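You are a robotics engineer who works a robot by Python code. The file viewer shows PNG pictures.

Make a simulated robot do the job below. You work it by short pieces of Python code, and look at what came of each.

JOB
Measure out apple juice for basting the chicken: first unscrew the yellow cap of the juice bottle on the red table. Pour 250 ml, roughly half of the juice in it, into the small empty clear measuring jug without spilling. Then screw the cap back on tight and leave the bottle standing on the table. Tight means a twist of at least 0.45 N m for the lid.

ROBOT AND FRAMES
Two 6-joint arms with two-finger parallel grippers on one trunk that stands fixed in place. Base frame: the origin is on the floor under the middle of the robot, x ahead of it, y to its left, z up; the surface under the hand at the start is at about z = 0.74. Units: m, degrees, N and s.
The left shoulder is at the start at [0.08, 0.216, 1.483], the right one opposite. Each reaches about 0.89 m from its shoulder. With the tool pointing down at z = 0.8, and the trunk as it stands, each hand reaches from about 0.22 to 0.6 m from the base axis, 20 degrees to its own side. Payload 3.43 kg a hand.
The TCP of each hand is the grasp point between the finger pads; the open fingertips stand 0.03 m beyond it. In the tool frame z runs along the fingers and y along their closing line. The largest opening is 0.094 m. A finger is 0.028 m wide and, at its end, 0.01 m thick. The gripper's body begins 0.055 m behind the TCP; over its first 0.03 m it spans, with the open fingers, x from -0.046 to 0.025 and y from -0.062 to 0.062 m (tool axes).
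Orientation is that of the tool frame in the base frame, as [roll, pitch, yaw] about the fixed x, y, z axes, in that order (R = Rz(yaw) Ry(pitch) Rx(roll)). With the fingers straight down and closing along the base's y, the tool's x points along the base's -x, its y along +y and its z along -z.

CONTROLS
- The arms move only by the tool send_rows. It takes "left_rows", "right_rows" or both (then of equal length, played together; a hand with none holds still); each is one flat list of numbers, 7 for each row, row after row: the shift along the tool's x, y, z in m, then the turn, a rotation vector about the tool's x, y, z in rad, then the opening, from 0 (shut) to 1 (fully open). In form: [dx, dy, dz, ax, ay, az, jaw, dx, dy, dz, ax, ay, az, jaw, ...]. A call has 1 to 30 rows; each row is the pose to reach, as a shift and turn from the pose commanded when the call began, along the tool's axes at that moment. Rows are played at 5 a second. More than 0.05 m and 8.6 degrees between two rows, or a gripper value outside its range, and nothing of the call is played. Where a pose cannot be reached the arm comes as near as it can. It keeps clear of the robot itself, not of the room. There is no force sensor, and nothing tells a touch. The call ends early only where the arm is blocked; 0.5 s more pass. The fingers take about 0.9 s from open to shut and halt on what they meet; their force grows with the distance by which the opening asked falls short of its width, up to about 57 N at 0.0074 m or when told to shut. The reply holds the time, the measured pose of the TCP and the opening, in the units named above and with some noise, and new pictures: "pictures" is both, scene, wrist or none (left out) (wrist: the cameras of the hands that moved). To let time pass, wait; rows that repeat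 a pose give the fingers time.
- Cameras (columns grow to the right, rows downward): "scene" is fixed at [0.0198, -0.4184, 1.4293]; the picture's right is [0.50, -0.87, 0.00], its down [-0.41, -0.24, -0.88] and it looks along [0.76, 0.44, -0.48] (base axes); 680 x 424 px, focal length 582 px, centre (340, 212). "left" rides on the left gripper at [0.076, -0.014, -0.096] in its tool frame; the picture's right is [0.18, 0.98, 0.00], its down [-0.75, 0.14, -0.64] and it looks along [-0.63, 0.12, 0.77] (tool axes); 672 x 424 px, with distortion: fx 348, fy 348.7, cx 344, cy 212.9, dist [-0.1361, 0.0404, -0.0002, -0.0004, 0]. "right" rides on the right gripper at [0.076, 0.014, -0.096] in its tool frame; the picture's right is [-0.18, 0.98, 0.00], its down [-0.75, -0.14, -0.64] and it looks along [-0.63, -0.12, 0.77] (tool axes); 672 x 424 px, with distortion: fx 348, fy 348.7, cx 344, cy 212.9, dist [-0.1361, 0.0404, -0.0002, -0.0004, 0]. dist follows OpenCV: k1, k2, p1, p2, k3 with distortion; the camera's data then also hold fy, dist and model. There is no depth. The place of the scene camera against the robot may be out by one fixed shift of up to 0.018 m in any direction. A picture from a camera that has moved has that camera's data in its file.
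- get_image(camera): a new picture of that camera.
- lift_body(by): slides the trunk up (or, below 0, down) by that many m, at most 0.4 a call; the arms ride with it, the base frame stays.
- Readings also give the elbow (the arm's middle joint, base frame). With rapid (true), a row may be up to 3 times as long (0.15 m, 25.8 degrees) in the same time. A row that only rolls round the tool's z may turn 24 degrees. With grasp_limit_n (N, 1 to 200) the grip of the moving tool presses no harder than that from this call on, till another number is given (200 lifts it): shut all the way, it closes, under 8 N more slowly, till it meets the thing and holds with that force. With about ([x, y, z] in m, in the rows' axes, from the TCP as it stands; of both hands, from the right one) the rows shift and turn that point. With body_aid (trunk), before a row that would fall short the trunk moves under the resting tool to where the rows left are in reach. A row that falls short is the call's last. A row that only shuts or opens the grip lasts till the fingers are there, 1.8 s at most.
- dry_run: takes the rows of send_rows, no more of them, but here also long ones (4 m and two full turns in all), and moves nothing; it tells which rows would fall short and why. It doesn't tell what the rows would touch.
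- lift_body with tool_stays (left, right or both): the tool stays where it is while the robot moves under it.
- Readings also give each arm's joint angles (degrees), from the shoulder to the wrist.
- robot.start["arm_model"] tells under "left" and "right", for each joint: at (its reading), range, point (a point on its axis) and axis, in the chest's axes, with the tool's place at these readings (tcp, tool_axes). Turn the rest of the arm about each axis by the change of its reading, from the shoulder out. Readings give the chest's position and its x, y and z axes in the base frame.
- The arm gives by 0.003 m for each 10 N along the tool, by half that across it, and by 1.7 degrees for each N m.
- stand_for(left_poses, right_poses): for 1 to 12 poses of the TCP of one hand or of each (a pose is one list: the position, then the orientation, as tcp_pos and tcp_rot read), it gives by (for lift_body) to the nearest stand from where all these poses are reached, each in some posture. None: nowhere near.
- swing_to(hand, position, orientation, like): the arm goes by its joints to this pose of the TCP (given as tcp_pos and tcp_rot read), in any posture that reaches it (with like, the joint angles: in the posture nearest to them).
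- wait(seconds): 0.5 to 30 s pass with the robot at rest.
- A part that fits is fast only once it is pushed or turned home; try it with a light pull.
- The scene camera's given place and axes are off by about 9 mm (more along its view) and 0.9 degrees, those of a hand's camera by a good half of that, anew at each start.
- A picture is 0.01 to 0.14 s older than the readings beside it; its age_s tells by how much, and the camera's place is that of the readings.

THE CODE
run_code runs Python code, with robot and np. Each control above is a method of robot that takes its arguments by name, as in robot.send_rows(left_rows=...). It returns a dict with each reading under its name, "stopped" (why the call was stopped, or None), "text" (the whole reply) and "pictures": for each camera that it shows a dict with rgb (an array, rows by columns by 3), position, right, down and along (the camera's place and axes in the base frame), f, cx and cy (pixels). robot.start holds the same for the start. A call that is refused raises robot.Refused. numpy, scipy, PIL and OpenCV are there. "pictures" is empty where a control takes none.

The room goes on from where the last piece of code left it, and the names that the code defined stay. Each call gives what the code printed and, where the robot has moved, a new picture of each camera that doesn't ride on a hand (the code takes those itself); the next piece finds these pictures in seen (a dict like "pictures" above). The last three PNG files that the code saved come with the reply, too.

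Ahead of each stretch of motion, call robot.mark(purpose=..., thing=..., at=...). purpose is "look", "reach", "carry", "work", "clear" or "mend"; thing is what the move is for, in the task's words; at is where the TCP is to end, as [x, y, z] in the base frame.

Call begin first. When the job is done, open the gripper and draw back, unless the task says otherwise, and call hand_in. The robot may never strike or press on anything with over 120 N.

Request:
begin()

```text
The code runs in /workdir/runs/start0.
clock: 0.0
left_tcp_pos: [0.612, 0.179, 1.0948]
left_tcp_rot: [180.0, 0.0, -180.0]
left_gripper_width: 0.0941
left_joint angles: [-4.0, 33.4, 0.0, 81.7, 0.0, -115.0, 4.0]
left_elbow: [0.312, 0.2012, 1.1985]
right_tcp_pos: [0.6833, -0.2157, 1.1629]
right_tcp_rot: [179.9, 0.0, -180.0]
right_gripper_width: 0.0941
right_joint angles: [0.0, 48.9, 0.0, 65.2, 0.0, -114.1, 0.0]
right_elbow: [0.3738, -0.2154, 1.2712]
trunk travel left (down, up): [-0.814, 0.026]
chest position: [0.0006, -0.0011, 1.4826]
chest axes: [[1.0, 0.0, -0.0003], [0.0, 1.0, 0.0], [0.0003, 0.0, 1.0]]
at 0 s; pictures: scene
```

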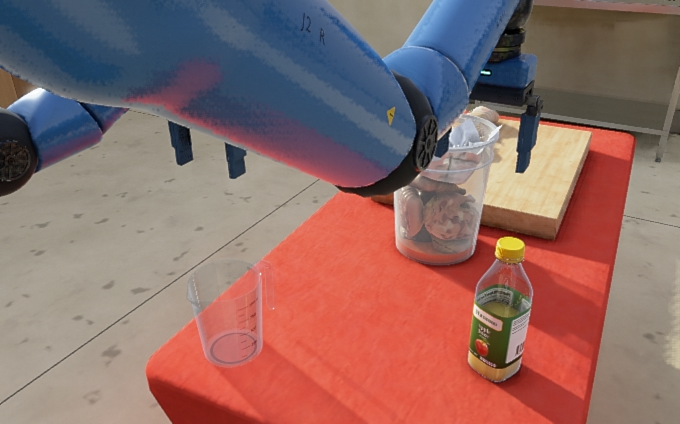

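```python
import pprint
from PIL import Image
s=robot.start
for k,v in s.items():
    if k not in('pictures','text'): print(k, v)
P={}
for c in ['scene','left','right']:
    r=robot.get_image(camera=c)
    p=r['pictures'][c]; P[c]=p
    print(c,{k:v for k,v in p.items() if k!='rgb'})
    im=Image.fromarray(p['rgb']); im.resize((im.width*2,im.height*2),Image.LANCZOS).save(f'{c}0.png')
```

```text
stopped None
clock 0.0
left_tcp_pos [0.612, 0.179, 1.0948]
left_tcp_rot [180.0, 0.0, -180.0]
left_gripper_width 0.0941
left_joint angles [-4.0, 33.4, 0.0, 81.7, 0.0, -115.0, 4.0]
left_elbow [0.312, 0.2012, 1.1985]
right_tcp_pos [0.6833, -0.2157, 1.1629]
right_tcp_rot [179.9, 0.0, -180.0]
right_gripper_width 0.0941
right_joint angles [0.0, 48.9, 0.0, 65.2, 0.0, -114.1, 0.0]
right_elbow [0.3738, -0.2154, 1.2712]
trunk travel left (down, up) [-0.814, 0.026]
chest position [0.0006, -0.0011, 1.4826]
chest axes [[1.0, 0.0, -0.0003], [0.0, 1.0, 0.0], [0.0003, 0.0, 1.0]]
arm_model {'left': {'at': [-3.96, 33.35, 0.0, 81.66, 0.0, -115.02, 3.96], 'range': [[-107.0, 107.0], [-66.0, 124.0], [0.0, 0.0], [2.0, 147.0], [-164.0, 164.0], [-115.0, 115.0], [-172.0, 172.0]], 'point': [[0.0795, 0.2156, 0.1021], [0.0795, 0.2156, 0.0002], [0.1392, 0.2115, -0.0906], [0.3092, 0.1998, -0.2821], [0.4167, 0.1923, -0.2726], [0.6119, 0.1788, -0.1812], [0.6119, 0.1788, -0.2512]], 'axis': [[-0.0003, 0.0, 1.0], [-0.069, -0.9976, 0.0], [0.0, 0.0, 0.0], [-0.069, -0.9976, 0.0], [-0.9039, 0.0625, -0.4232], [-0.069, -0.9976, -0.0001], [-0.0003, 0.0, 1.0]], 'slides': [False, False, False, False, False, False, False], 'tcp': [0.612, 0.1788, -0.3862], 'tool_axes': [[-1.0, 0.0, -0.0003], [0.0, 1.0, 0.0], [0.0003, 0.0, -1.0]]}, 'right': {'at': [0.0, 48.86, 0.0, 65.2, 0.0, -114.06, 0.01], 'range': [[-107.0, 107.0], [-66.0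, 124.0], [0.0, 0.0], [2.0, 147.0], [-164.0, 164.0], [-115.0, 115.0], [-172.0, 172.0]], 'point': [[0.0795, -0.2156, 0.1021], [0.0795, -0.2156, 0.0002], [0.1614, -0.2156, -0.0713], [0.3769, -0.2156, -0.2103], [0.4847, -0.2156, -0.2026], [0.6819, -0.2157, -0.1145], [0.6819, -0.2157, -0.1845]], 'axis': [[0.0003, 0.0, -1.0], [0.0, -1.0, 0.0], [0.0, 0.0, 0.0], [0.0, -1.0, 0.0], [0.913, 0.0, 0.4079], [-0.0001, -1.0, 0.0], [0.0003, 0.0, -1.0]], 'slides': [False, False, False, False, False, False, False], 'tcp': [0.682, -0.2157, -0.3195], 'tool_axes': [[-1.0, 0.0002, -0.0003], [0.0002, 1.0, 0.0], [0.0003, 0.0, -1.0]]}}
scene {'position': array([ 0.0198, -0.4184,  1.4293]), 'right': array([ 0.4973, -0.8676,  0.    ]), 'down': array([-0.4145, -0.2376, -0.8785]), 'along': array([ 0.7621,  0.4369, -0.4778]), 'f': 582.5, 'cx': 340.0, 'cy': 212.0, 'age_s': 0.058}
left {'position': array([0.5349, 0.165 , 1.1915]), 'right': array([-0.1846,  0.9828,  0.0014]), 'down': array([0.7532, 0.1405, 0.6426]), 'along': array([ 0.6313,  0.1198, -0.7662]), 'f': 348.0, 'cx': 344.0, 'cy': 212.9, 'fy': 348.7, 'dist': array([-0.1361,  0.0404, -0.0002, -0.0004,  0.    ]), 'model': 'radial', 'age_s': 0.025}
right {'position': array([ 0.6076, -0.2023,  1.259 ]), 'right': array([ 1.849e-01,  9.828e-01, -5.000e-04]), 'down': array([ 0.7534, -0.1414,  0.6422]), 'along': array([ 0.6311, -0.119 , -0.7665]), 'f': 348.0, 'cx': 344.0, 'cy': 212.9, 'fy': 348.7, 'dist': array([-0.1361,  0.0404, -0.0002, -0.0004,  0.    ]), 'model': 'radial', 'age_s': 0.052}
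at 0 s; pictures: scene0.png, left0.png, right0.png
```

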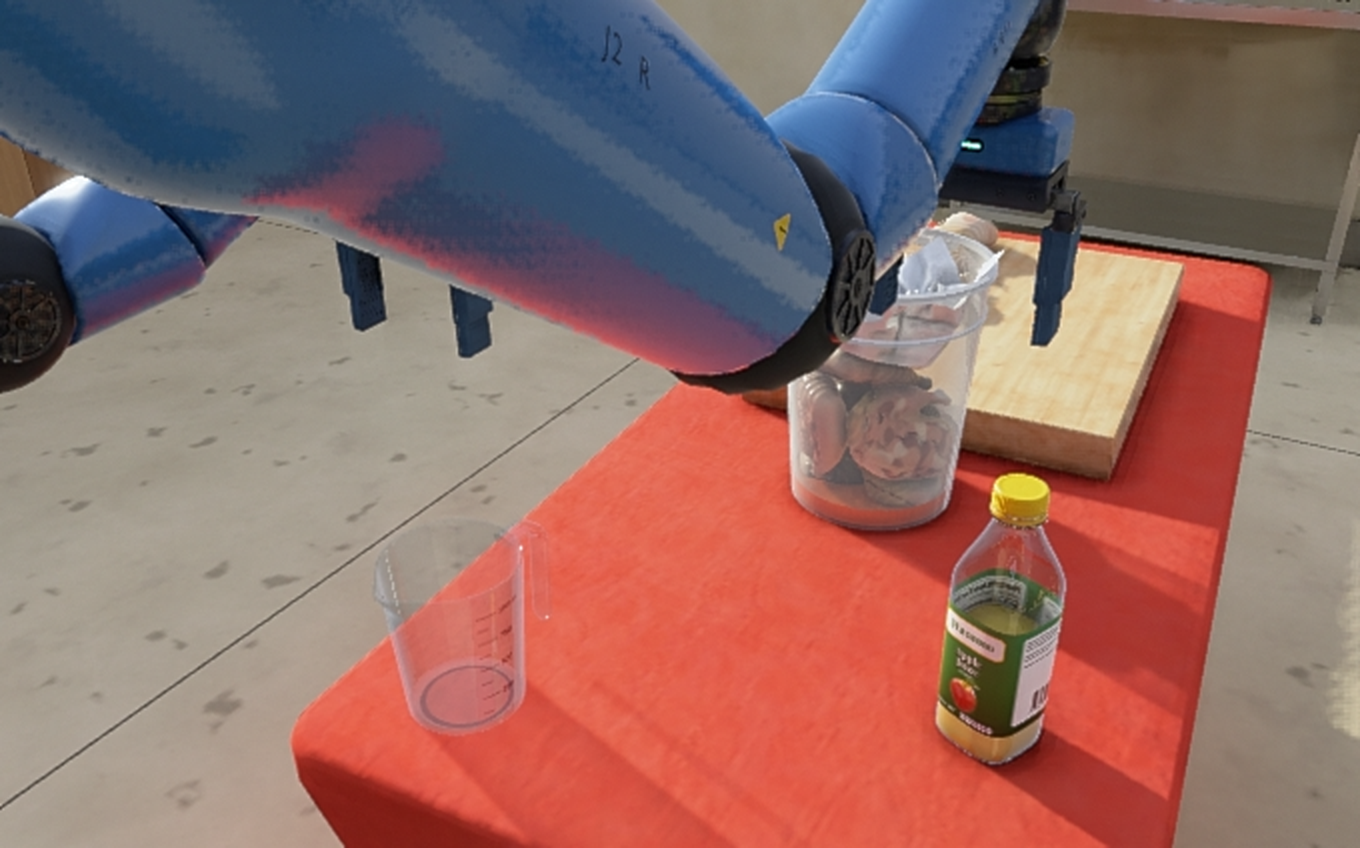

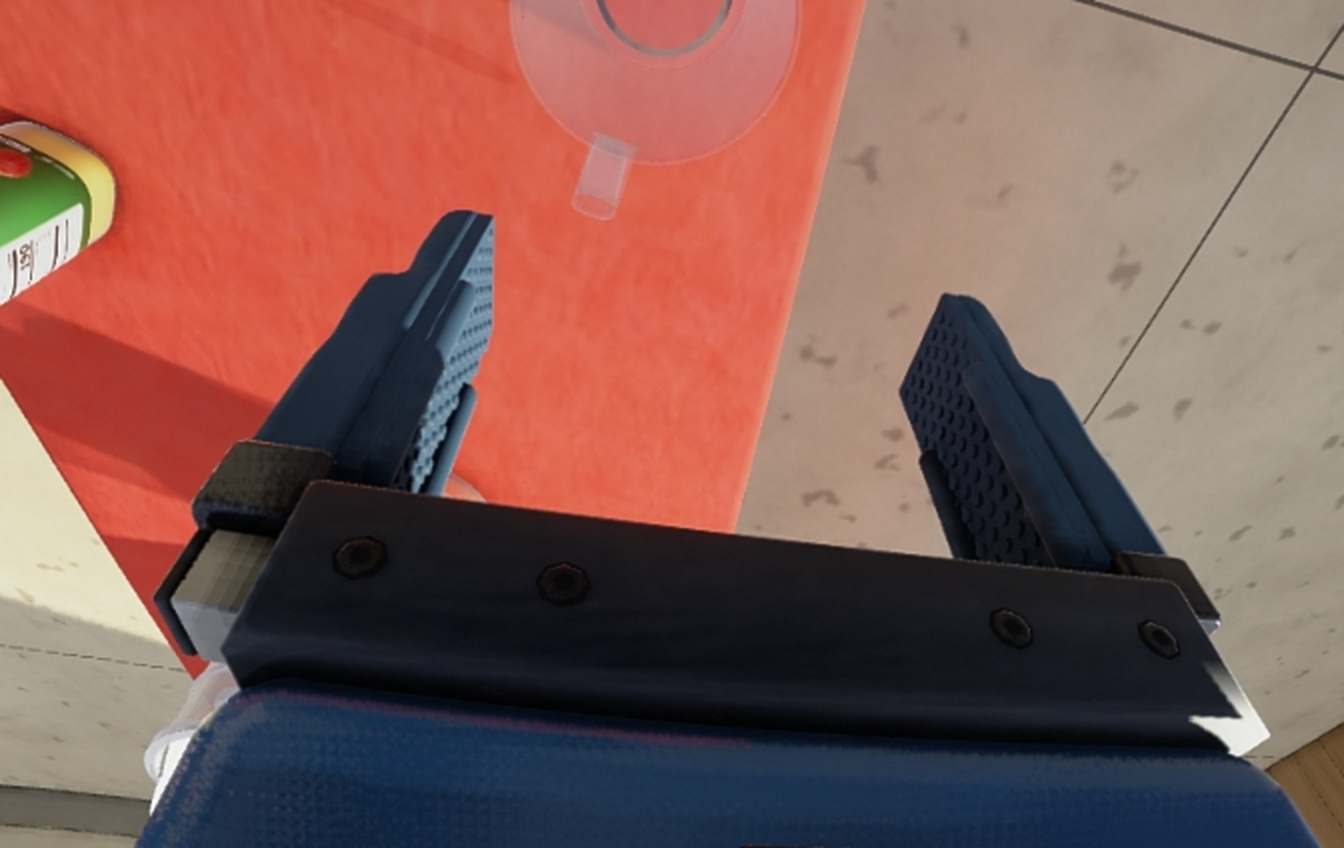

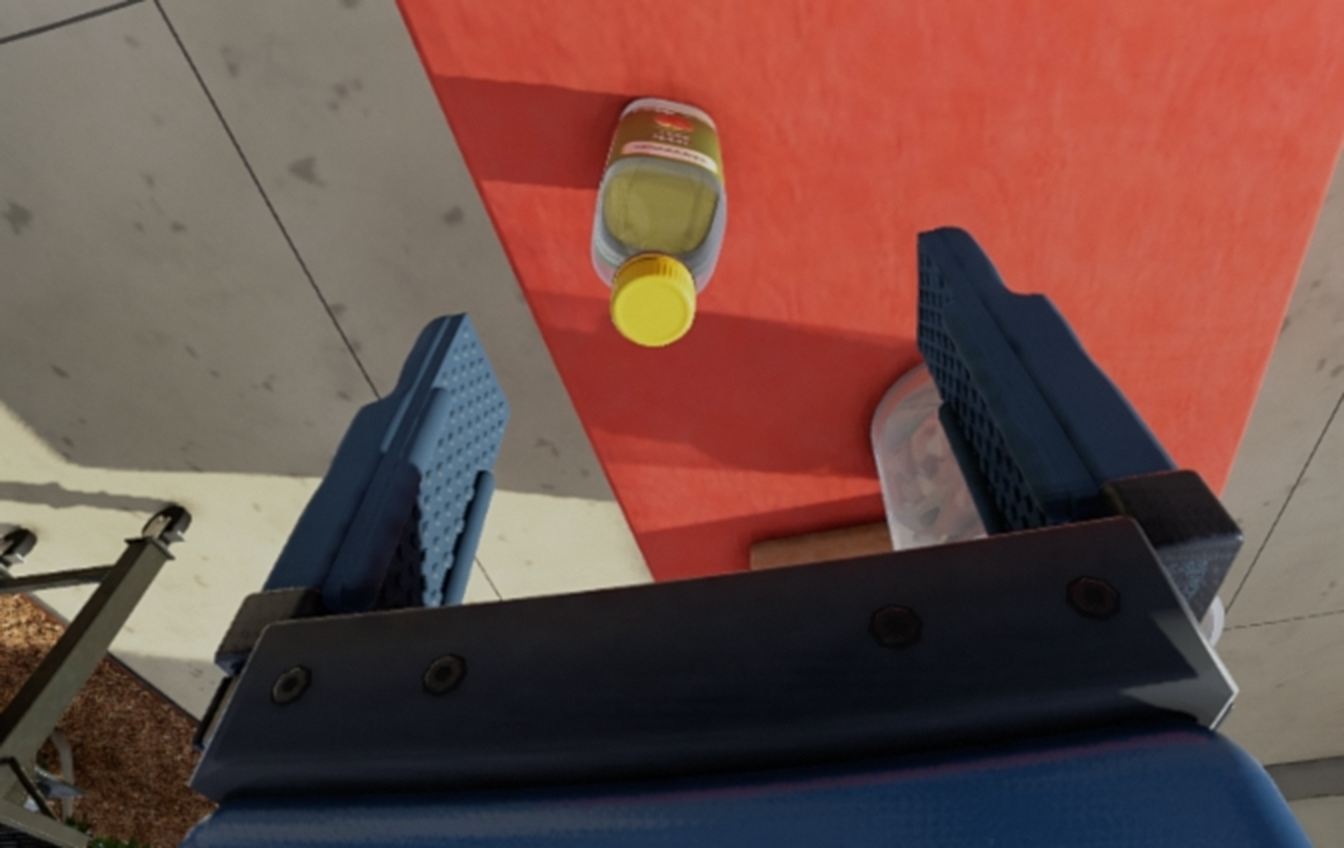

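```python
import cv2
from scipy.spatial.transform import Rotation as Rot
np.set_printoptions(precision=4,suppress=True)
def ray(p,u,v):
    if 'dist' in p:
        K=np.array([[p['f'],0,p['cx']],[0,p['fy'],p['cy']],[0,0,1]])
        x,y=cv2.undistortPointsIter(np.array([[[u,v]]],float),K,np.array(p['dist']),None,None,(3,50,1e-9))[0,0]
    else: x,y=(u-p['cx'])/p['f'],(v-p['cy'])/p['f']
    d=np.array(p['along'])+x*np.array(p['right'])+y*np.array(p['down'])
    return np.array(p['position']),d/np.linalg.norm(d)
def proj(p,X):
    X=np.atleast_2d(X)-p['position']
    x=X@p['right']/(X@p['along']);y=X@p['down']/(X@p['along'])
    if 'dist' in p:
        k1,k2,p1,p2,k3=p['dist'];r2=x*x+y*y;g=1+k1*r2+k2*r2*r2
        x,y=x*g+2*p1*x*y+p2*(r2+2*x*x),y*g+p1*(r2+2*y*y)+2*p2*x*y
    return np.stack([p['cx']+p['f']*x,p['cy']+p.get('fy',p['f'])*y],1)
def onz(p,u,v,z):
    o,d=ray(p,u,v);return o+d*(z-o[2])/d[2]
def tri(*obs):
    A=np.zeros((3,3));b=np.zeros(3);rs=[ray(*o) for o in obs]
    for o,d in rs:
        M=np.eye(3)-np.outer(d,d);A+=M;b+=M@o
    X=np.linalg.solve(A,b)
    return X,[float(np.linalg.norm(np.cross(X-o,d))) for o,d in rs]
def crop(p,box,k,name,grid=10):
    from PIL import ImageDraw
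    rgb=p['rgb'] if isinstance(p,dict) else p
    im=Image.fromarray(rgb).crop(box);im=im.resize((im.width*k,im.height*k),Image.BICUBIC)
    d=ImageDraw.Draw(im)
    if grid:
        for u in range((box[0]//grid+1)*grid,box[2],grid):
            x=(u-box[0]+.5)*k;d.line([x,0,x,8],fill='cyan');d.text((x+2,8),str(u),fill='cyan')
        for v in range((box[1]//grid+1)*grid,box[3],grid):
            y=(v-box[1]+.5)*k;d.line([0,y,8,y],fill='cyan');d.text((10,y-4),str(v),fill='cyan')
    if name: im.save(name)
    return im
crop(P['scene'],(440,225,560,395),6,'a.png')
crop(P['scene'],(170,245,295,380),7,'b.png')
crop(P['right'],(270,35,390,185),7,'c.png')
print(tri((P['scene'],510.5,243.5),(P['right'],326.5,153.5)))
```

```text
(array([ 0.7756, -0.2612,  0.9734]), [0.012892923789492272, 0.01289292378949223])
at 0 s; pictures: a.png, b.png, c.png
```

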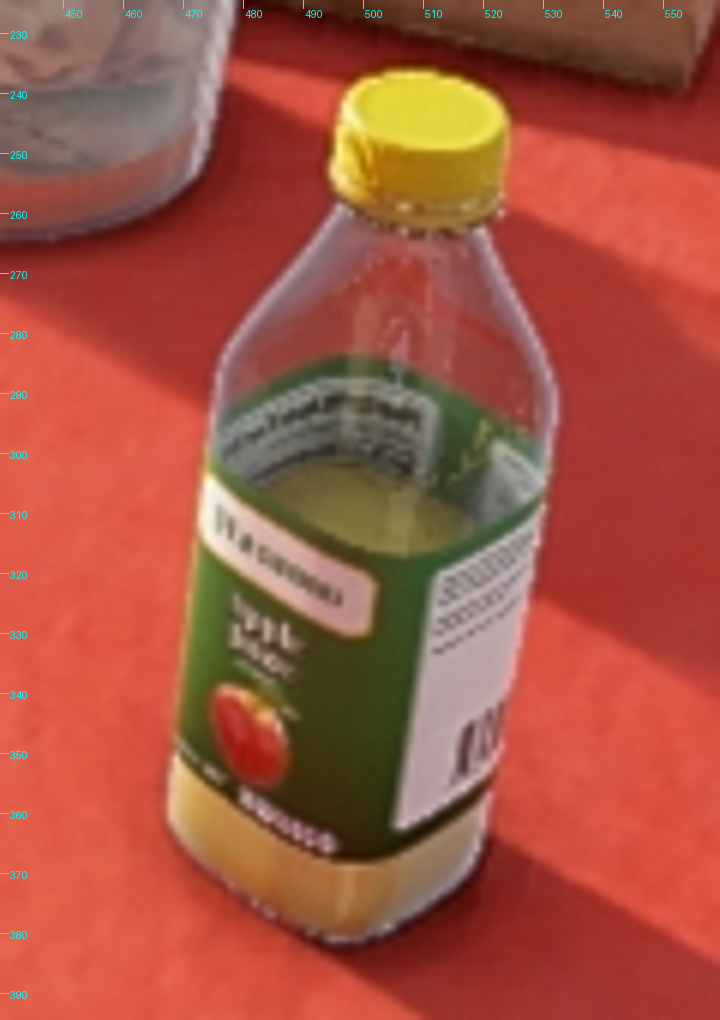

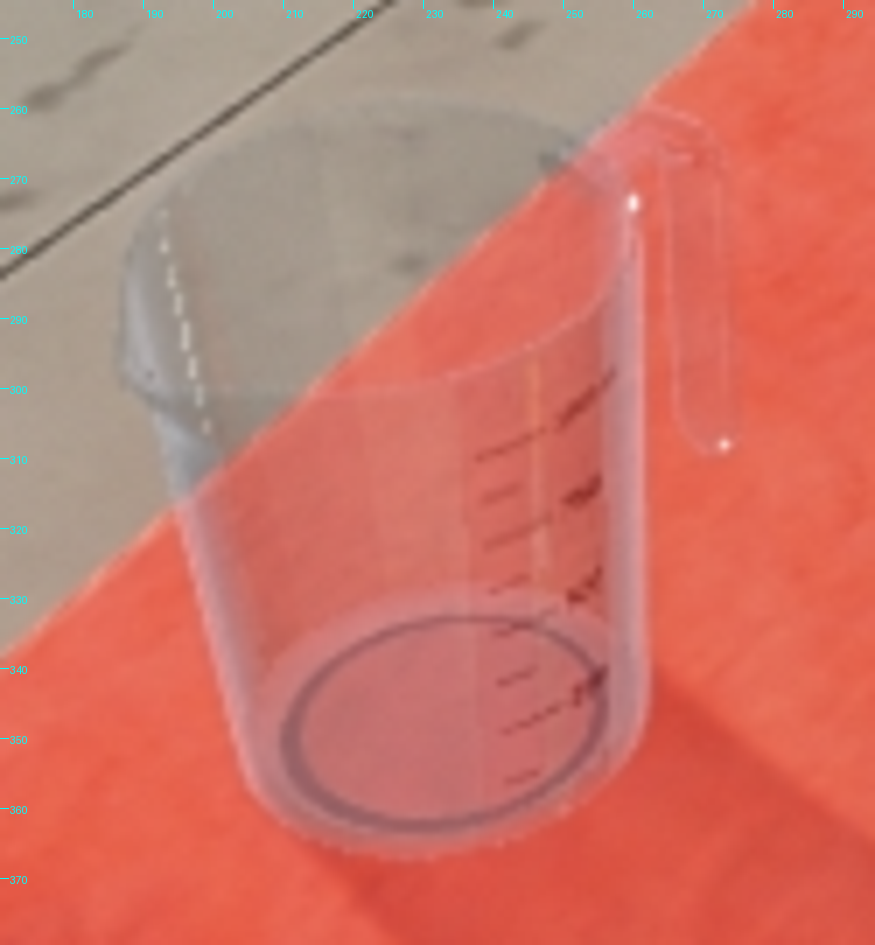

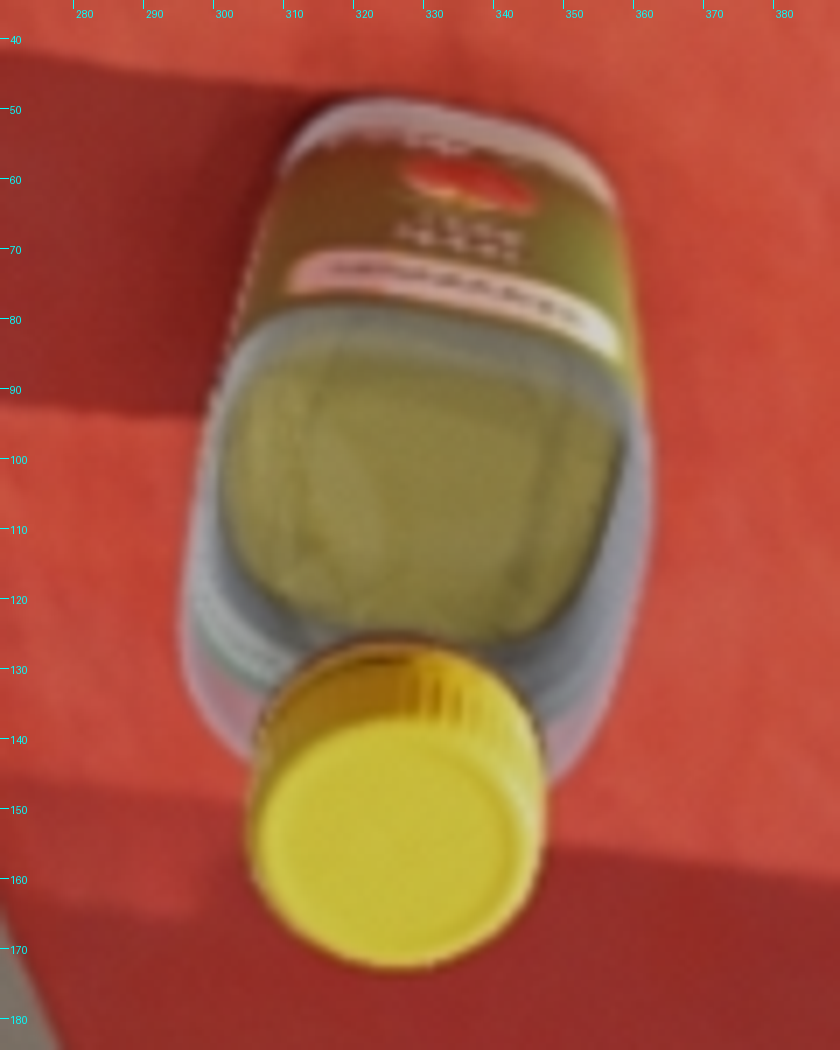

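```python
S,L,R=P['scene'],P['left'],P['right']
print('apple',tri((R,336.5,61),(L,6,81)),tri((S,481,347.5),(R,336.5,61),(L,6,81)))
print('jug ring',tri((S,233.3,347.8),(L,332,-3)))
for n,p,uv in [('corner',S,(150,368)),('near edge',S,(170,410)),('ledge',S,(260,258)),('ledge',S,(335,195)),('redge',S,(590,420)),('redge',S,(630,150)),('ledgeL',L,(432,2)),('ledgeL',L,(369,264)),('redgeL',L,(2,192)),('redgeR',R,(199,2)),('redgeR',R,(326,289)),('ledgeR',R,(670,78)),('ledgeR',R,(611,247)),('ring',S,(233.3,347.8)),('ringL',L,(332,-3)),('tub',S,(436,245)),('tubR',R,(436,215))]:
    print(n,onz(p,*uv,0.74))
for uv in [(316,78.5),(348,85),(301,103),(353,120),(358,98)]: print(onz(R,*uv,0.87))
crop(L,(235,0,415,125),6,'a.png')
crop(L,(0,40,90,170),7,'b.png')
im=Image.new('RGB',(1400,700));im.paste(crop(S,(160,110,260,190),7,None),(0,0));im.paste(crop(S,(470,85,560,185),7,None),(720,0));im.save('c.png')
```

```text
apple (array([ 0.7398, -0.2379,  0.777 ]), [0.0005909734066623381, 0.000590973406662406]) (array([ 0.7455, -0.2453,  0.7812]), [0.01867735701790865, 0.00978150790529196, 0.009763525982704855])
jug ring (array([0.6046, 0.1522, 0.7197]), [0.014912726516282067, 0.01491272651628197])
corner [0.4924 0.216  0.74  ]
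near edge [0.4425 0.1226 0.74  ]
ledge [0.8526 0.2584 0.74  ]
ledge [1.1935 0.2696 0.74  ]
redge [ 0.7405 -0.4361  0.74  ]
redge [ 1.91   -0.3641  0.74  ]
ledgeL [0.5729 0.2775 0.74  ]
ledgeL [1.0249 0.3071 0.74  ]
redgeL [ 0.9714 -0.374   0.74  ]
redgeR [ 0.6337 -0.4069  0.74  ]
redgeR [ 1.2608 -0.3693  0.74  ]
ledgeR [0.8551 0.2823 0.74  ]
ledgeR [1.2497 0.3047 0.74  ]
ring [0.5998 0.1273 0.74  ]
ringL [0.5909 0.1622 0.74  ]
tub [ 1.0919 -0.052   0.74  ]
tubR [ 1.0738 -0.1053  0.74  ]
[ 0.7295 -0.2573  0.87  ]
[ 0.7436 -0.2234  0.87  ]
[ 0.7544 -0.2812  0.87  ]
[ 0.787  -0.2252  0.87  ]
[ 0.7609 -0.2148  0.87  ]
at 0 s; pictures: a.png, b.png, c.png
```

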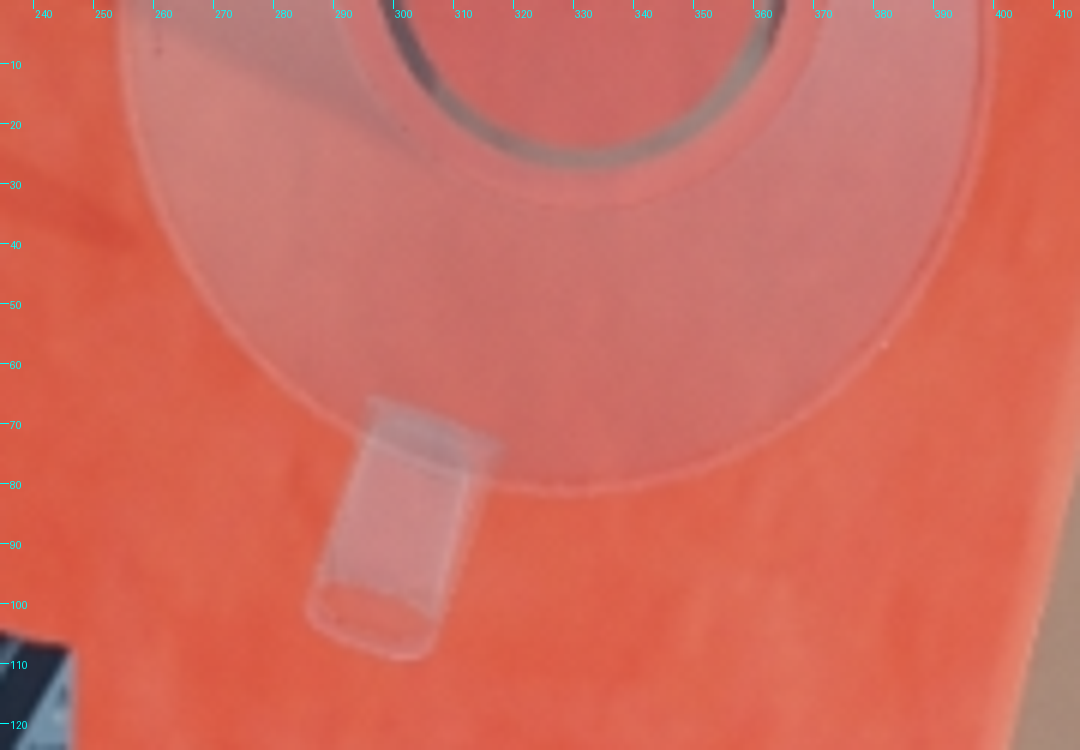

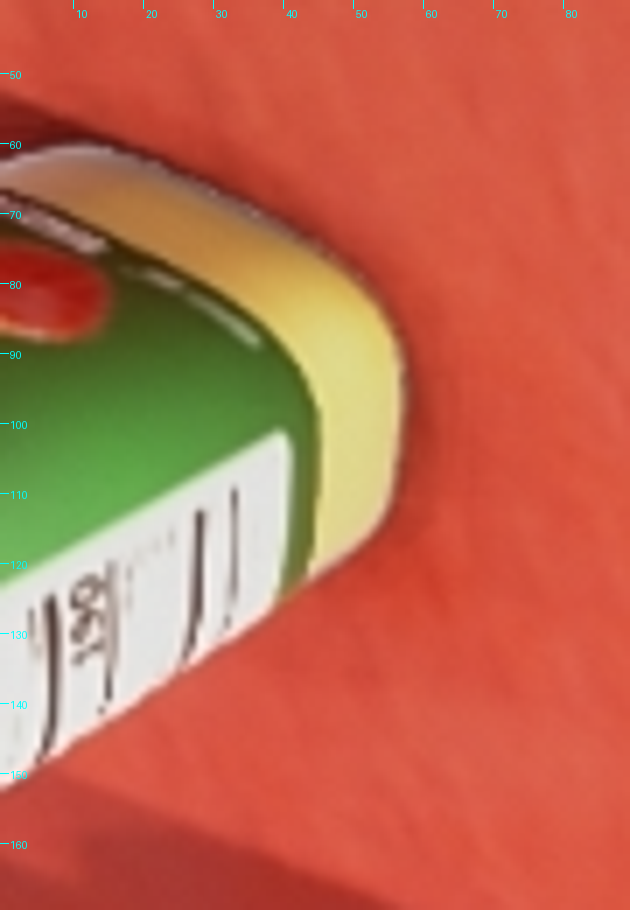

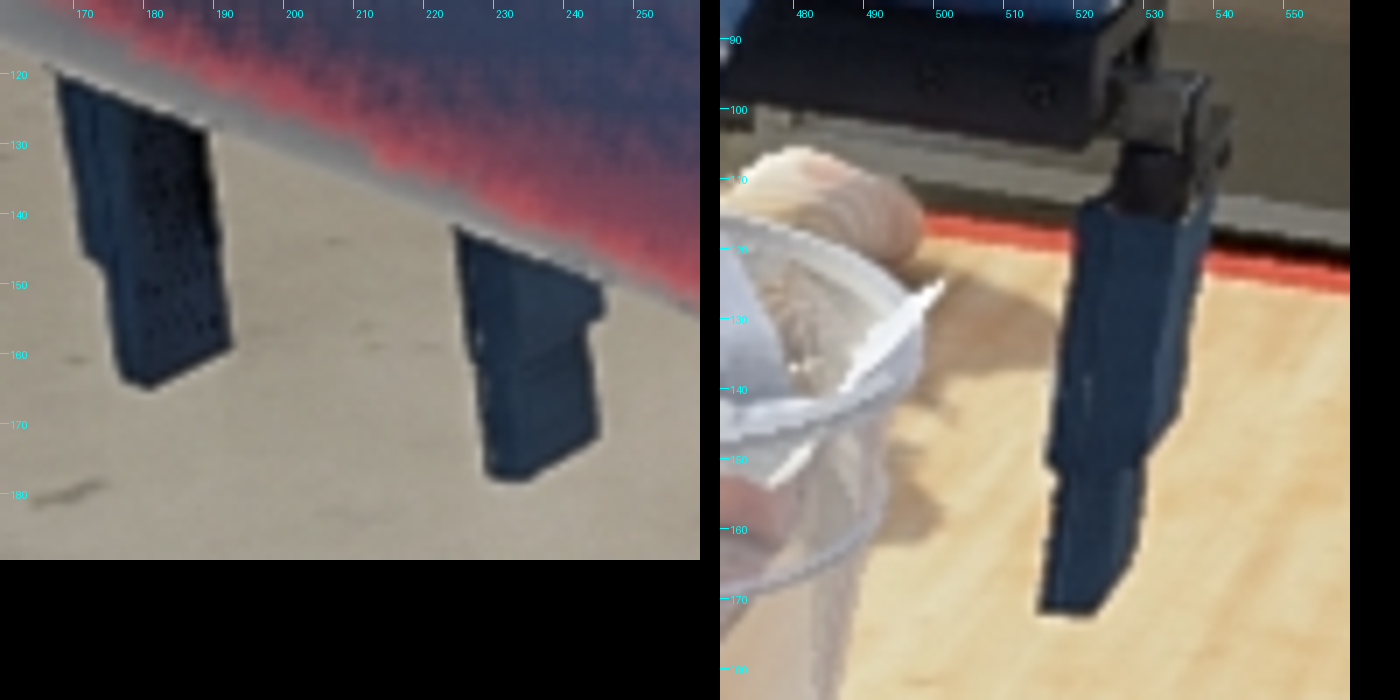

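```python
from scipy.optimize import least_squares
def RM(rpy): return Rot.from_euler('xyz',rpy,degrees=True).as_matrix()
def pose(r,h): return np.array(r[h+'_tcp_pos']),RM(r[h+'_tcp_rot'])
pl,Rl=pose(s,'left');pr,Rr=pose(s,'right')
for p,(t,M) in [(L,(pl,Rl)),(R,(pr,Rr))]:
    print(proj(p,[t+M@np.array([x,y,0.03]) for y in(-.047,.047) for x in(.014,-.014)]))
print(proj(S,[pl+Rl@np.array(v) for v in [(.014,.047,.03),(-.014,.047,.03),(.014,-.047,.03),(-.014,-.057,.03)]]))
print(proj(S,[pr+Rr@np.array(v) for v in [(.014,-.047,.03),(.014,-.057,.03),(-.014,-.057,.03)]]))
im=Image.new('RGB',(1200,1300))
im.paste(crop(L,(190,95,270,200),6,None),(0,0));im.paste(crop(L,(435,135,515,240),6,None),(600,0))
im.paste(crop(R,(190,140,270,245),6,None),(0,650));im.paste(crop(R,(440,105,520,210),6,None),(600,650));im.save('a.png')
```

```text
[[230.9831 114.33  ]
 [231.5753 173.1552]
 [457.93   152.8173]
 [435.4325 203.8716]]
[[229.5972 150.5593]
 [252.3581 202.304 ]
 [458.7448 111.6747]
 [458.0211 171.2785]]
[[163.5345 164.8459]
 [176.4764 158.5754]
 [210.6051 177.7929]
 [228.2155 172.2944]]
[[495.2902 174.1704]
 [503.4734 175.9239]
 [509.8789 167.6227]]
at 0 s; pictures: a.png
```

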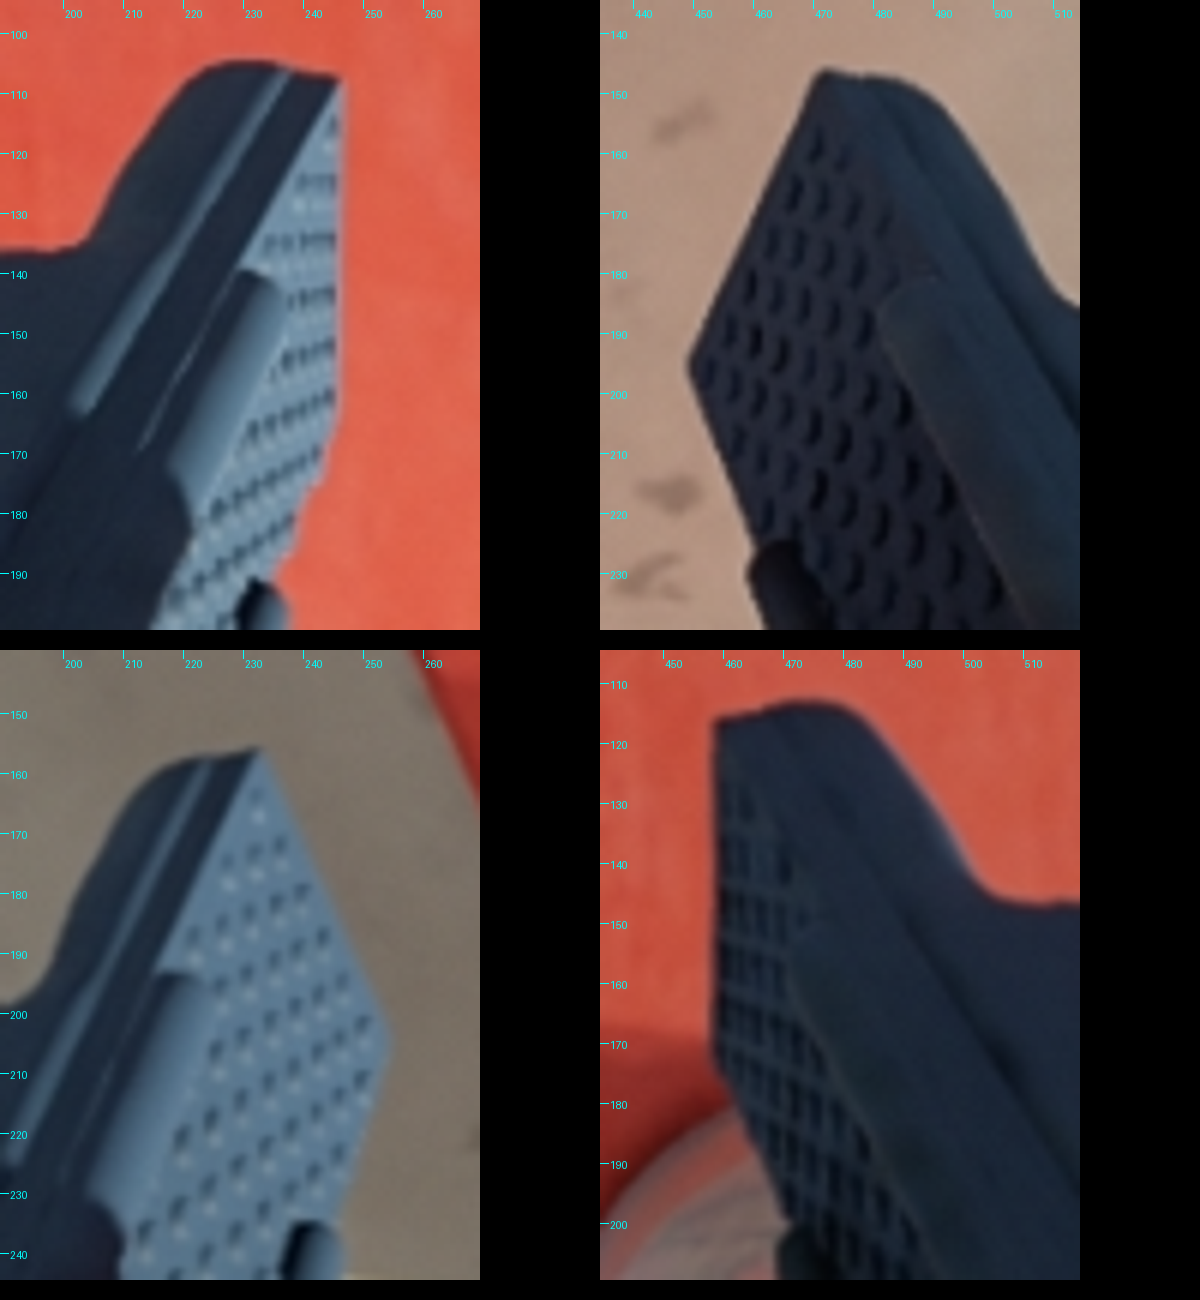

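```python
for c in P: P[c]['cam']=c
def corr(p,x):
    c=x[p['cam']];M=np.stack([p['right'],p['down'],p['along']],1)
    U,_,Vt=np.linalg.svd(M);M=U@Vt
    q=dict(p);q['position']=np.array(p['position'])+M@c[:3];M=M@Rot.from_rotvec(c[3:6]).as_matrix()
    q['right'],q['down'],q['along']=M.T;return q
class BA:
    def __init__(s): s.x={};s.prior={};s.f=[]
    def var(s,n,v,sig): s.x[n]=np.array(v,float);s.prior[n]=(np.array(v,float),np.array(sig,float)*np.ones(len(v)))
    def pt(s,p,uv,F,sig=1.,name=''): s.f.append((name,lambda x:(proj(corr(p,x),F(x))[0]-uv)/sig))
    def circ(s,p,uvs,F,sig=1.,name=''):
        # F(x)->(centre,radius[,R]) ; pixel distance to the projected circle
        uvs=np.array(uvs,float);a=np.linspace(0,2*np.pi,181)
        def g(x):
            o=F(x);c,r=o[:2];M=o[2] if len(o)>2 else np.eye(3)
            q=proj(corr(p,x),c+r*np.stack([np.cos(a),np.sin(a),0*a],1)@M.T);return polyd(q,uvs)/sig
        s.f.append((name,g))
    def line(s,p,uvs,F,sig=1.,name=''):
        def g(x):
            A,B=F(x);q=corr(p,x);n=np.cross(A-q['position'],B-q['position']);n/=np.linalg.norm(n)
            return np.array([ray(q,*uv)[1]@n*q['f'] for uv in uvs])/sig
        s.f.append((name,g))
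    def solve(s,show=True):
        ks=list(s.x);ns=np.cumsum([0]+[len(s.x[k]) for k in ks])
        un=lambda v:{k:v[ns[i]:ns[i+1]] for i,k in enumerate(ks)}
        def res(v):
            x=un(v);return np.concatenate([(x[k]-s.prior[k][0])/s.prior[k][1] for k in ks]+[np.atleast_1d(f(x)) for n,f in s.f])
        o=least_squares(res,np.concatenate([s.x[k] for k in ks]),x_scale=0.01,loss='soft_l1',f_scale=2)
        s.x=un(o.x);sd=un(np.sqrt(np.diag(np.linalg.inv(o.jac.T@o.jac))))
        if show:
            for k in ks: print(k,s.x[k],'+-',sd[k])
            print([(n,round(float(np.sqrt(np.mean(np.square(f(s.x))))),1)) for n,f in s.f])
def polyd(q,uvs):
    A=q[:-1];D=q[1:]-A;W=uvs[:,None]-A[None]
    t=np.clip((W*D).sum(2)/((D*D).sum(1)+1e-12),0,1);E=W-t[...,None]*D;d=np.linalg.norm(E,axis=2);i=d.argmin(1);k=np.arange(len(uvs))
    return d[k,i]*np.sign(D[i,0]*E[k,i,1]-D[i,1]*E[k,i,0])
def edges_yellow(p,box):
    a=p['rgb'][box[1]:box[3],box[0]:box[2]].astype(float);return a
ba=BA()
ba.var('scene',[0]*6,[.012]*3+[.011]*3);ba.var('left',[0]*6,[.0035]*3+[.006]*3);ba.var('right',[0]*6,[.0035]*3+[.006]*3)
ba.var('fin',[.0125,.047,.03],[.001,.0005,.001]);ba.var('tz',[.74],[.008])
ba.var('cap',[.77,-.25,.96,.019],[1,1,1,1]);ba.var('apple',[.74,-.24,.78],1)
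ba.var('jug',[.6,.15,.035,.06,.13],[1,1,1,1,1]);ba.var('le',[.27,.3],1);ba.var('re',[-.41,-.37],1)
def tip(t,M,sx,sy,dy=0): return lambda x:t+M@(x['fin']*[sx,sy,1]+[0,sy*dy,0])
for uv,sg in [((246.5,107.3),(1,-1)),((246.3,163),(-1,-1)),((471,146),(1,1)),((449,195.5),(-1,1))]: ba.pt(L,uv,tip(pl,Rl,*sg),1,'Lf')
for uv,sg in [((232.8,155.7),(1,-1)),((255,205),(-1,-1)),((458.3,116),(1,1)),((458,171.5),(-1,1))]: ba.pt(R,uv,tip(pr,Rr,*sg),1,'Rf')
ba.pt(S,(181,165.2),tip(pl,Rl,1,1),1,'S');ba.pt(S,(192.7,159.3),tip(pl,Rl,-1,1),1,'S');ba.pt(S,(229,177.8),tip(pl,Rl,1,-1),1,'S');ba.pt(S,(515,171.9),tip(pr,Rr,1,-1),1,'S')
ba.pt(S,(510,242.8),lambda x:x['cap'][:3],.7,'cap');ba.pt(R,(326.3,154.7),lambda x:x['cap'][:3],.7,'cap')
ba.circ(R,[(305.5,154),(326,172.8),(346.8,155),(326,136.7)],lambda x:(x['cap'][:3],x['cap'][3]),.7,'capc')
for p,uv in [(S,(481,347.5)),(R,(336.5,61)),(L,(3,81))]: ba.pt(p,uv,lambda x:x['apple'],2,'apple')
ring=lambda x:(np.array([*x['jug'][:2],x['tz'][0]+.003]),x['jug'][2]);rim=lambda x:(np.array([*x['jug'][:2],x['tz'][0]+x['jug'][4]]),x['jug'][3])
ba.circ(S,[(211,350),(229,362.6),(255.7,345),(237,332.8),(218,338.7),(246,357.8)],ring,.7,'ring');ba.circ(L,[(299,1),(306,14),(331,26),(355,15),(363.5,2)],ring,.7,'ring')
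ba.circ(S,[(227,258),(206,264.5),(190,277),(225,299.7),(246,294),(259,280),(244,261)],rim,1,'rim');ba.circ(L,[(255.5,5),(259,30),(275,58),(329,81),(360,74),(382,57),(398,20)],rim,1,'rim')
ed=lambda n:(lambda x:(np.array([.6,x[n][0],x['tz'][0]]),np.array([1.2,x[n][1],x['tz'][0]])))
ba.line(S,[(178,334),(276,245)],ed('le'),2,'le');ba.line(L,[(432,2),(369,264)],ed('le'),2,'le');ba.line(R,[(670,78),(611,247)],ed('le'),2,'le')
ba.line(S,[(588,420),(632,160)],ed('re'),2,'re');ba.line(L,[(2,192)],ed('re'),2,'re');ba.line(R,[(199,2),(326,289)],ed('re'),2,'re')
ba.solve()
Sc,Lc,Rc=[corr(p,ba.x) for p in(S,L,R)];tz=ba.x['tz'][0]
for uv in [(147,372),(170,420),(150,358)]: print(onz(Sc,*uv,tz))
print('label top',[onz(Rc,*uv,.87) for uv in [(316,78.5),(348,85)]],[onz(Lc,*uv,tz+.02) for uv in [(45,100),(43,120),(3,68),(30,83)]])
print('tub',onz(Sc,436,264,tz),onz(Rc,436,215,tz))
```

```text
scene [-0.0139  0.0033 -0.0003  0.0028 -0.0132  0.0056] +- [0.0055 0.0045 0.003  0.0053 0.0062 0.0031]
left [-0.0063  0.0034 -0.0002 -0.0001  0.      0.0026] +- [0.0006 0.0009 0.0014 0.0044 0.0037 0.0031]
right [-0.0008 -0.0012 -0.0017 -0.0006  0.0004  0.007 ] +- [0.0007 0.001  0.0015 0.0048 0.0042 0.0037]
fin [0.0133 0.047  0.0301] +- [0.0002 0.0004 0.0009]
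tz [0.7346] +- [0.0024]
cap [ 0.766  -0.2494  0.9776  0.0193] +- [0.002  0.0009 0.0028 0.0004]
apple [ 0.736  -0.2347  0.7922] +- [0.0026 0.0023 0.0039]
jug [0.5892 0.1554 0.0387 0.0583 0.1482] +- [0.0014 0.0009 0.0005 0.0005 0.0015]
le [0.2747 0.3122] +- [0.0028 0.0051]
re [-0.4117 -0.3777] +- [0.0035 0.0046]
[('Lf', 0.2), ('Lf', 0.8), ('Lf', 0.1), ('Lf', 0.4), ('Rf', 0.1), ('Rf', 0.9), ('Rf', 0.3), ('Rf', 0.3), ('S', 0.1), ('S', 0.2), ('S', 0.5), ('S', 0.0), ('cap', 0.2), ('cap', 0.4), ('capc', 0.3), ('apple', 0.4), ('apple', 0.4), ('apple', 0.2), ('ring', 0.4), ('ring', 0.8), ('rim', 0.6), ('rim', 0.6), ('le', 0.7), ('le', 0.4), ('le', 0.3), ('re', 0.8), ('re', 0.3), ('re', 0.6)]
[0.4725 0.244  0.7346]
[0.4171 0.1368 0.7346]
[0.4991 0.265  0.7346]
label top [array([ 0.7279, -0.2566,  0.87  ]), array([ 0.7422, -0.2228,  0.87  ])] [array([ 0.7738, -0.2205,  0.7546]), array([ 0.8064, -0.2348,  0.7546]), array([ 0.7359, -0.2626,  0.7546]), array([ 0.7514, -0.2335,  0.7546])]
tub [ 1.0111 -0.051   0.7346] [ 1.0793 -0.1045  0.7346]
at 0 s; pictures: none, as the robot has not moved
```

```python
from scipy.spatial import ConvexHull
def rsq(w,rc,n=10,w2=None):
    w2=w if w2 is None else w2;o=[]
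    for k,(sx,sy) in enumerate([(1,1),(-1,1),(-1,-1),(1,-1)]):
        a=np.linspace(0,np.pi/2,n)+k*np.pi/2
        o.append(np.stack([sx*(w-rc)+rc*np.cos(a),sy*(w2-rc)+rc*np.sin(a)],1))
    o=np.concatenate(o);return np.vstack([o,o[:1]])
def Rz(d): return Rot.from_euler('z',d,degrees=True).as_matrix()
def sect(x,z):
    b=x['bot'];q=rsq(b[0],b[2],w2=b[1]);return np.c_[q,np.zeros(len(q))]@Rz(b[3]*100).T+[x['cap'][0],x['cap'][1],x['tz'][0]+z]
ba.var('bot',[.037,.037,.02,-.235],[.01,.01,.01,.1]);ba.var('hs',[.025,.13,.17,.10,.003],.03)
def curve(p,uvs,F,sig,name): 
    uvs=np.array(uvs,float);ba.f.append((name,lambda x:polyd(proj(corr(p,x),F(x)),uvs)/sig))
def hull(p,uvs,F,sig,name):
    uvs=np.array(uvs,float)
    def g(x):
        q=proj(corr(p,x),F(x));h=ConvexHull(q).vertices;return polyd(q[np.r_[h,h[0]]],uvs)/sig
    ba.f.append((name,g))
curve(S,[(469,350.5),(480,359.5),(490,365.8),(499,368),(510,364.5),(520,357)],lambda x:sect(x,x['hs'][0]),.7,'lb')
curve(L,[(3,68),(20,75.5),(36,86),(44,96),(45,105),(43.5,120)],lambda x:sect(x,x['hs'][0]),.7,'lbL')
curve(S,[(476,302),(490,311.5),(500,316),(508,317.3),(520,314),(529,307),(497,283.3),(485,287),(510,286.5),(525,296)],lambda x:sect(x,x['hs'][1]),.7,'lt')
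curve(R,[(305,82),(316,78),(332,80),(348,85),(357,91)],lambda x:sect(x,x['hs'][1]),.7,'ltR')
body=lambda x:np.vstack([sect(x,x['hs'][4]),sect(x,x['hs'][2])])
hull(S,[(474.5,295),(471,325),(467.5,355),(531.5,298),(526.5,330),(521.5,360),(497,381.3),(480,375),(512,376)],body,.7,'sil')
hull(R,[(308,62),(301,85),(296,112),(359,72),(362,100),(325,48.5),(345,53)],body,.7,'silR')
hull(L,[(12,60),(40,73),(57.5,95),(54,114),(40,124),(5,149.5)],body,.7,'silL')
curve(R,[(301,103),(312,121.5),(340,126),(353,117),(358,100),(320,83.5)],lambda x:sect(x,x['hs'][3]),1.5,'liqR')
curve(S,[(496,301),(485,304.5),(510,304),(519,311)],lambda x:sect(x,x['hs'][3]),1.5,'liqS')
ba.solve()
AM=s['arm_model']
def fk(h,q,H):
    m=AM[h];M=np.eye(3);t=np.zeros(3);pts=[]
    for i in range(7):
        a=np.array(m['axis'][i]);p=np.array(m['point'][i]);pts.append(M@p+t)
        if i==2: continue
        Q=Rot.from_rotvec(a/np.linalg.norm(a)*np.radians(q[i]-m['at'][i])).as_matrix()
        t=t+M@(p-Q@p);M=M@Q
    off=np.array([0.0,0,H-0.001])
    return M@m['tcp']+t+off,M@np.array(m['tool_axes']).T,np.array(pts)+off
def ik(h,p,M,H,q0):
    idx=[0,1,3,4,5,6]
    def full(v): q=np.zeros(7);q[idx]=v;return q
    def r(v):
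        a,B,_=fk(h,full(v),H);return np.r_[(a-p)*5,Rot.from_matrix(B@M.T).as_rotvec(),1e-5*(v-np.array(q0)[idx])]
    rg=np.array(AM[h]['range'])[idx]
    o=least_squares(r,np.clip(np.array(q0)[idx],rg[:,0]+.01,rg[:,1]-.01),bounds=(rg[:,0],rg[:,1]))
    return full(o.x),float(np.linalg.norm(o.fun[:6]))
def side(psi,pit):
    return Rz(psi)@Rot.from_euler('y',-(90-pit),degrees=True).as_matrix()@np.diag([-1.,1,-1])
def down(th): return Rz(th)@np.diag([-1.,1,-1])
print(side(0,20))
```

```text
scene [-0.0119  0.0024 -0.0002  0.001  -0.0152  0.0085] +- [0.0044 0.0043 0.0024 0.0048 0.0048 0.0025]
left [-0.0065  0.0035 -0.0011  0.0001  0.0009  0.0042] +- [0.0006 0.0009 0.0014 0.0038 0.0031 0.0025]
right [-0.0015 -0.0011 -0.0028 -0.0008  0.0046  0.0088] +- [0.0006 0.0008 0.0015 0.0034 0.0035 0.0034]
fin [0.0134 0.0473 0.0302] +- [0.0002 0.0004 0.0009]
tz [0.7345] +- [0.0022]
cap [ 0.7682 -0.2496  0.9739  0.0196] +- [0.0015 0.0008 0.002  0.0004]
apple [ 0.7352 -0.2341  0.7921] +- [0.0023 0.002  0.0038]
jug [0.5885 0.1557 0.0388 0.0585 0.1482] +- [0.0012 0.0008 0.0005 0.0005 0.0014]
le [0.2755 0.3148] +- [0.0027 0.0047]
re [-0.4106 -0.3764] +- [0.0035 0.0038]
bot [ 0.0365  0.0375  0.0236 -0.2371] +- [0.0006 0.0005 0.0015 0.0115]
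hs [0.0341 0.1362 0.1458 0.1017 0.0068] +- [0.0021 0.0019 0.0043 0.0025 0.0022]
[('Lf', 0.2), ('Lf', 0.9), ('Lf', 0.1), ('Lf', 0.5), ('Rf', 0.2), ('Rf', 0.8), ('Rf', 0.2), ('Rf', 0.2), ('S', 0.3), ('S', 0.1), ('S', 0.6), ('S', 0.5), ('cap', 0.7), ('cap', 0.7), ('capc', 0.3), ('apple', 0.2), ('apple', 0.1), ('apple', 0.1), ('ring', 0.4), ('ring', 0.7), ('rim', 0.6), ('rim', 0.6), ('le', 0.7), ('le', 0.3), ('le', 0.4), ('re', 0.9), ('re', 0.2), ('re', 0.7), ('lb', 0.7), ('lbL', 0.5), ('lt', 0.7), ('ltR', 1.2), ('sil', 0.8), ('silR', 0.5), ('silL', 1.1), ('liqR', 4.2), ('liqS', 0.5)]
[[-0.342   0.      0.9397]
 [ 0.      1.      0.    ]
 [-0.9397  0.     -0.342 ]]
at 0 s; pictures: none, as the robot has not moved
```

```python
tz=ba.x['tz'][0];C0=ba.x['cap'][:3].copy();J=np.array([*ba.x['jug'][:2],tz]);psi0=-23.7
def hd(a): return np.array([np.cos(np.radians(a)),np.sin(np.radians(a)),0])
G=np.array([C0[0],C0[1],tz+.097])-.008*hd(psi0);MG=side(psi0,20)
def showik(h,seq,H,q):
    for n,p,M in seq:
        q,e=ik(h,p,M,H,q);pts=fk(h,q,H)[2];print(n,np.round(q).astype(int),round(e,4),'elb',pts[3].round(2),'wr',pts[5].round(2))
    return q
def pourpose(lip,psi,t,Lb=.142):
    # lip = centre of the mouth; tilt t about heading psi, top towards psi+90
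    Q=Rot.from_rotvec(-hd(psi)*np.radians(t)).as_matrix()
    return lip+Q@(np.array([0,0,-Lb])-.008*hd(psi)),Q@side(psi,20)
for H in(1.33,):
  for B,psB in[(np.array([.61,-.08,0]),10)]:
    GB=B+[0,0,G[2]]-.008*hd(psB)
    seq=[('hi',G-.11*hd(psi0)+[0,0,.06],MG),('pre',G-.06*hd(psi0)+[0,0,.01],MG),('G',G,MG),('lift',G+[0,0,.03],MG)]
    for f in(.25,.5,.75,1): seq.append((f'mv{f}',G+(GB-G)*f+[0,0,.02*(f<1)],side(psi0+(psB-psi0)*f,20)))
    for t,d,z in[(20,.17,.26),(40,.12,.23),(60,.06,.2),(75,.02,.185),(90,.02,.185),(100,.02,.185)]:
        seq.append((f'p{t}',*pourpose(J+[0,0,z]-d*hd(psB+90),psB,t)))
    for q0 in([0,30,0,60,-60,-30,60],[0,30,0,60,60,30,-60]):
        print();showik('right',seq,H,q0)
    showik('left',[('c',B+[0,0,z],down(th)) for z,th in[(1.06,-30),(1.03,-100),(1.0,-190),(.96,-195)]],H,s['left_joint angles'])
```

```text
hi [-13   9   0  84 -55 -43  60] 0.0 elb [ 0.17 -0.19  0.98] wr [ 0.48 -0.12  0.96]
pre [ -9  18   0  63 -67 -34  75] 0.0 elb [ 0.22 -0.19  1.  ] wr [ 0.53 -0.14  0.91]
G [ -5  31   0  41 -82 -27  92] 0.0 elb [ 0.3  -0.2   1.04] wr [ 0.58 -0.17  0.9 ]
lift [ -5  28   0  52 -68 -29  76] 0.0 elb [ 0.28 -0.2   1.03] wr [ 0.58 -0.17  0.93]
mv0.25 [ -8  18   0  65 -57 -26  63] 0.0 elb [ 0.23 -0.2   1.  ] wr [ 0.54 -0.15  0.92]
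mv0.5 [-10  11   0  76 -45 -23  48] 0.0 elb [ 0.18 -0.2   0.98] wr [ 0.49 -0.14  0.92]
mv0.75 [-13   4   0  84 -32 -21  34] 0.0 elb [ 0.14 -0.2   0.97] wr [ 0.45 -0.13  0.92]
mv1 [-17   0   0  85 -24 -16  25] 0.0 elb [ 0.11 -0.21  0.97] wr [ 0.41 -0.11  0.9 ]
p20 [-23   3   0  86 -46 -26  29] 0.0 elb [ 0.13 -0.19  0.97] wr [ 0.42 -0.07  0.93]
p40 [-27   5   0  81 -68 -31  32] 0.0 elb [ 0.14 -0.18  0.97] wr [ 0.42 -0.04  0.91]
p60 [-33   8   0  75 -83 -40  28] 0.0 elb [ 0.15 -0.17  0.98] wr [0.41 0.   0.9 ]
p75 [-37  10   0  72 -90 -46  20] 0.0 elb [ 0.16 -0.15  0.98] wr [0.41 0.03 0.9 ]
p90 [-37   9   0  77 -94 -47   5] 0.0 elb [ 0.16 -0.16  0.98] wr [0.41 0.03 0.92]
p100 [-37   9   0  79 -96 -47  -4] 0.0 elb [ 0.15 -0.16  0.98] wr [0.41 0.03 0.93]

hi [ -13    9    0   85  125   43 -120] 0.0 elb [ 0.17 -0.19  0.98] wr [ 0.48 -0.12  0.96]
pre [  -9   18    0   63  113   34 -105] 0.0 elb [ 0.22 -0.19  1.  ] wr [ 0.53 -0.14  0.91]
G [ -5  31   0  41  98  27 -88] 0.0 elb [ 0.3  -0.2   1.04] wr [ 0.58 -0.17  0.9 ]
lift [  -5   28    0   52  112   29 -105] 0.0 elb [ 0.28 -0.2   1.03] wr [ 0.58 -0.17  0.93]
mv0.25 [  -8   18    0   65  123   26 -117] 0.0 elb [ 0.23 -0.2   1.  ] wr [ 0.54 -0.15  0.92]
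mv0.5 [ -10   11    0   76  135   23 -132] 0.0 elb [ 0.18 -0.2   0.98] wr [ 0.49 -0.14  0.92]
mv0.75 [ -13    4    0   84  148   21 -146] 0.0 elb [ 0.14 -0.2   0.97] wr [ 0.45 -0.13  0.92]
mv1 [ -17    0    0   85  157   16 -155] 0.0 elb [ 0.11 -0.21  0.97] wr [ 0.41 -0.11  0.9 ]
p20 [ -23    3    0   86  134   26 -151] 0.0 elb [ 0.13 -0.19  0.97] wr [ 0.42 -0.07  0.93]
p40 [ -27    5    0   81  112   31 -148] 0.0 elb [ 0.14 -0.18  0.97] wr [ 0.42 -0.04  0.91]
p60 [ -33    8    0   75   97   40 -152] 0.0 elb [ 0.15 -0.17  0.98] wr [0.41 0.   0.9 ]
p75 [ -37   10    0   72   90   46 -160] 0.0 elb [ 0.16 -0.15  0.98] wr [0.41 0.03 0.9 ]
p90 [ -37   10    0   76   84   47 -172] 0.0211 elb [ 0.16 -0.16  0.98] wr [0.41 0.03 0.91]
p100 [ -37   10    0   74   74   48 -172] 0.0929 elb [ 0.16 -0.16  0.98] wr [0.41 0.03 0.91]
c [ -29   54    0   63    0 -115   -1] 0.0891 elb [0.35 0.06 1.15] wr [ 0.62 -0.08  1.26]
c [ -29   51    0   64    0 -115  -71] 0.0155 elb [0.35 0.07 1.13] wr [ 0.61 -0.08  1.23]
c [ -29   49    0   63    0 -112 -161] 0.0 elb [0.34 0.07 1.12] wr [ 0.61 -0.08  1.21]
c [ -29   47    0   59    0 -106 -166] 0.0 elb [0.33 0.07 1.11] wr [ 0.61 -0.08  1.17]
at 0 s; pictures: none, as the robot has not moved
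```

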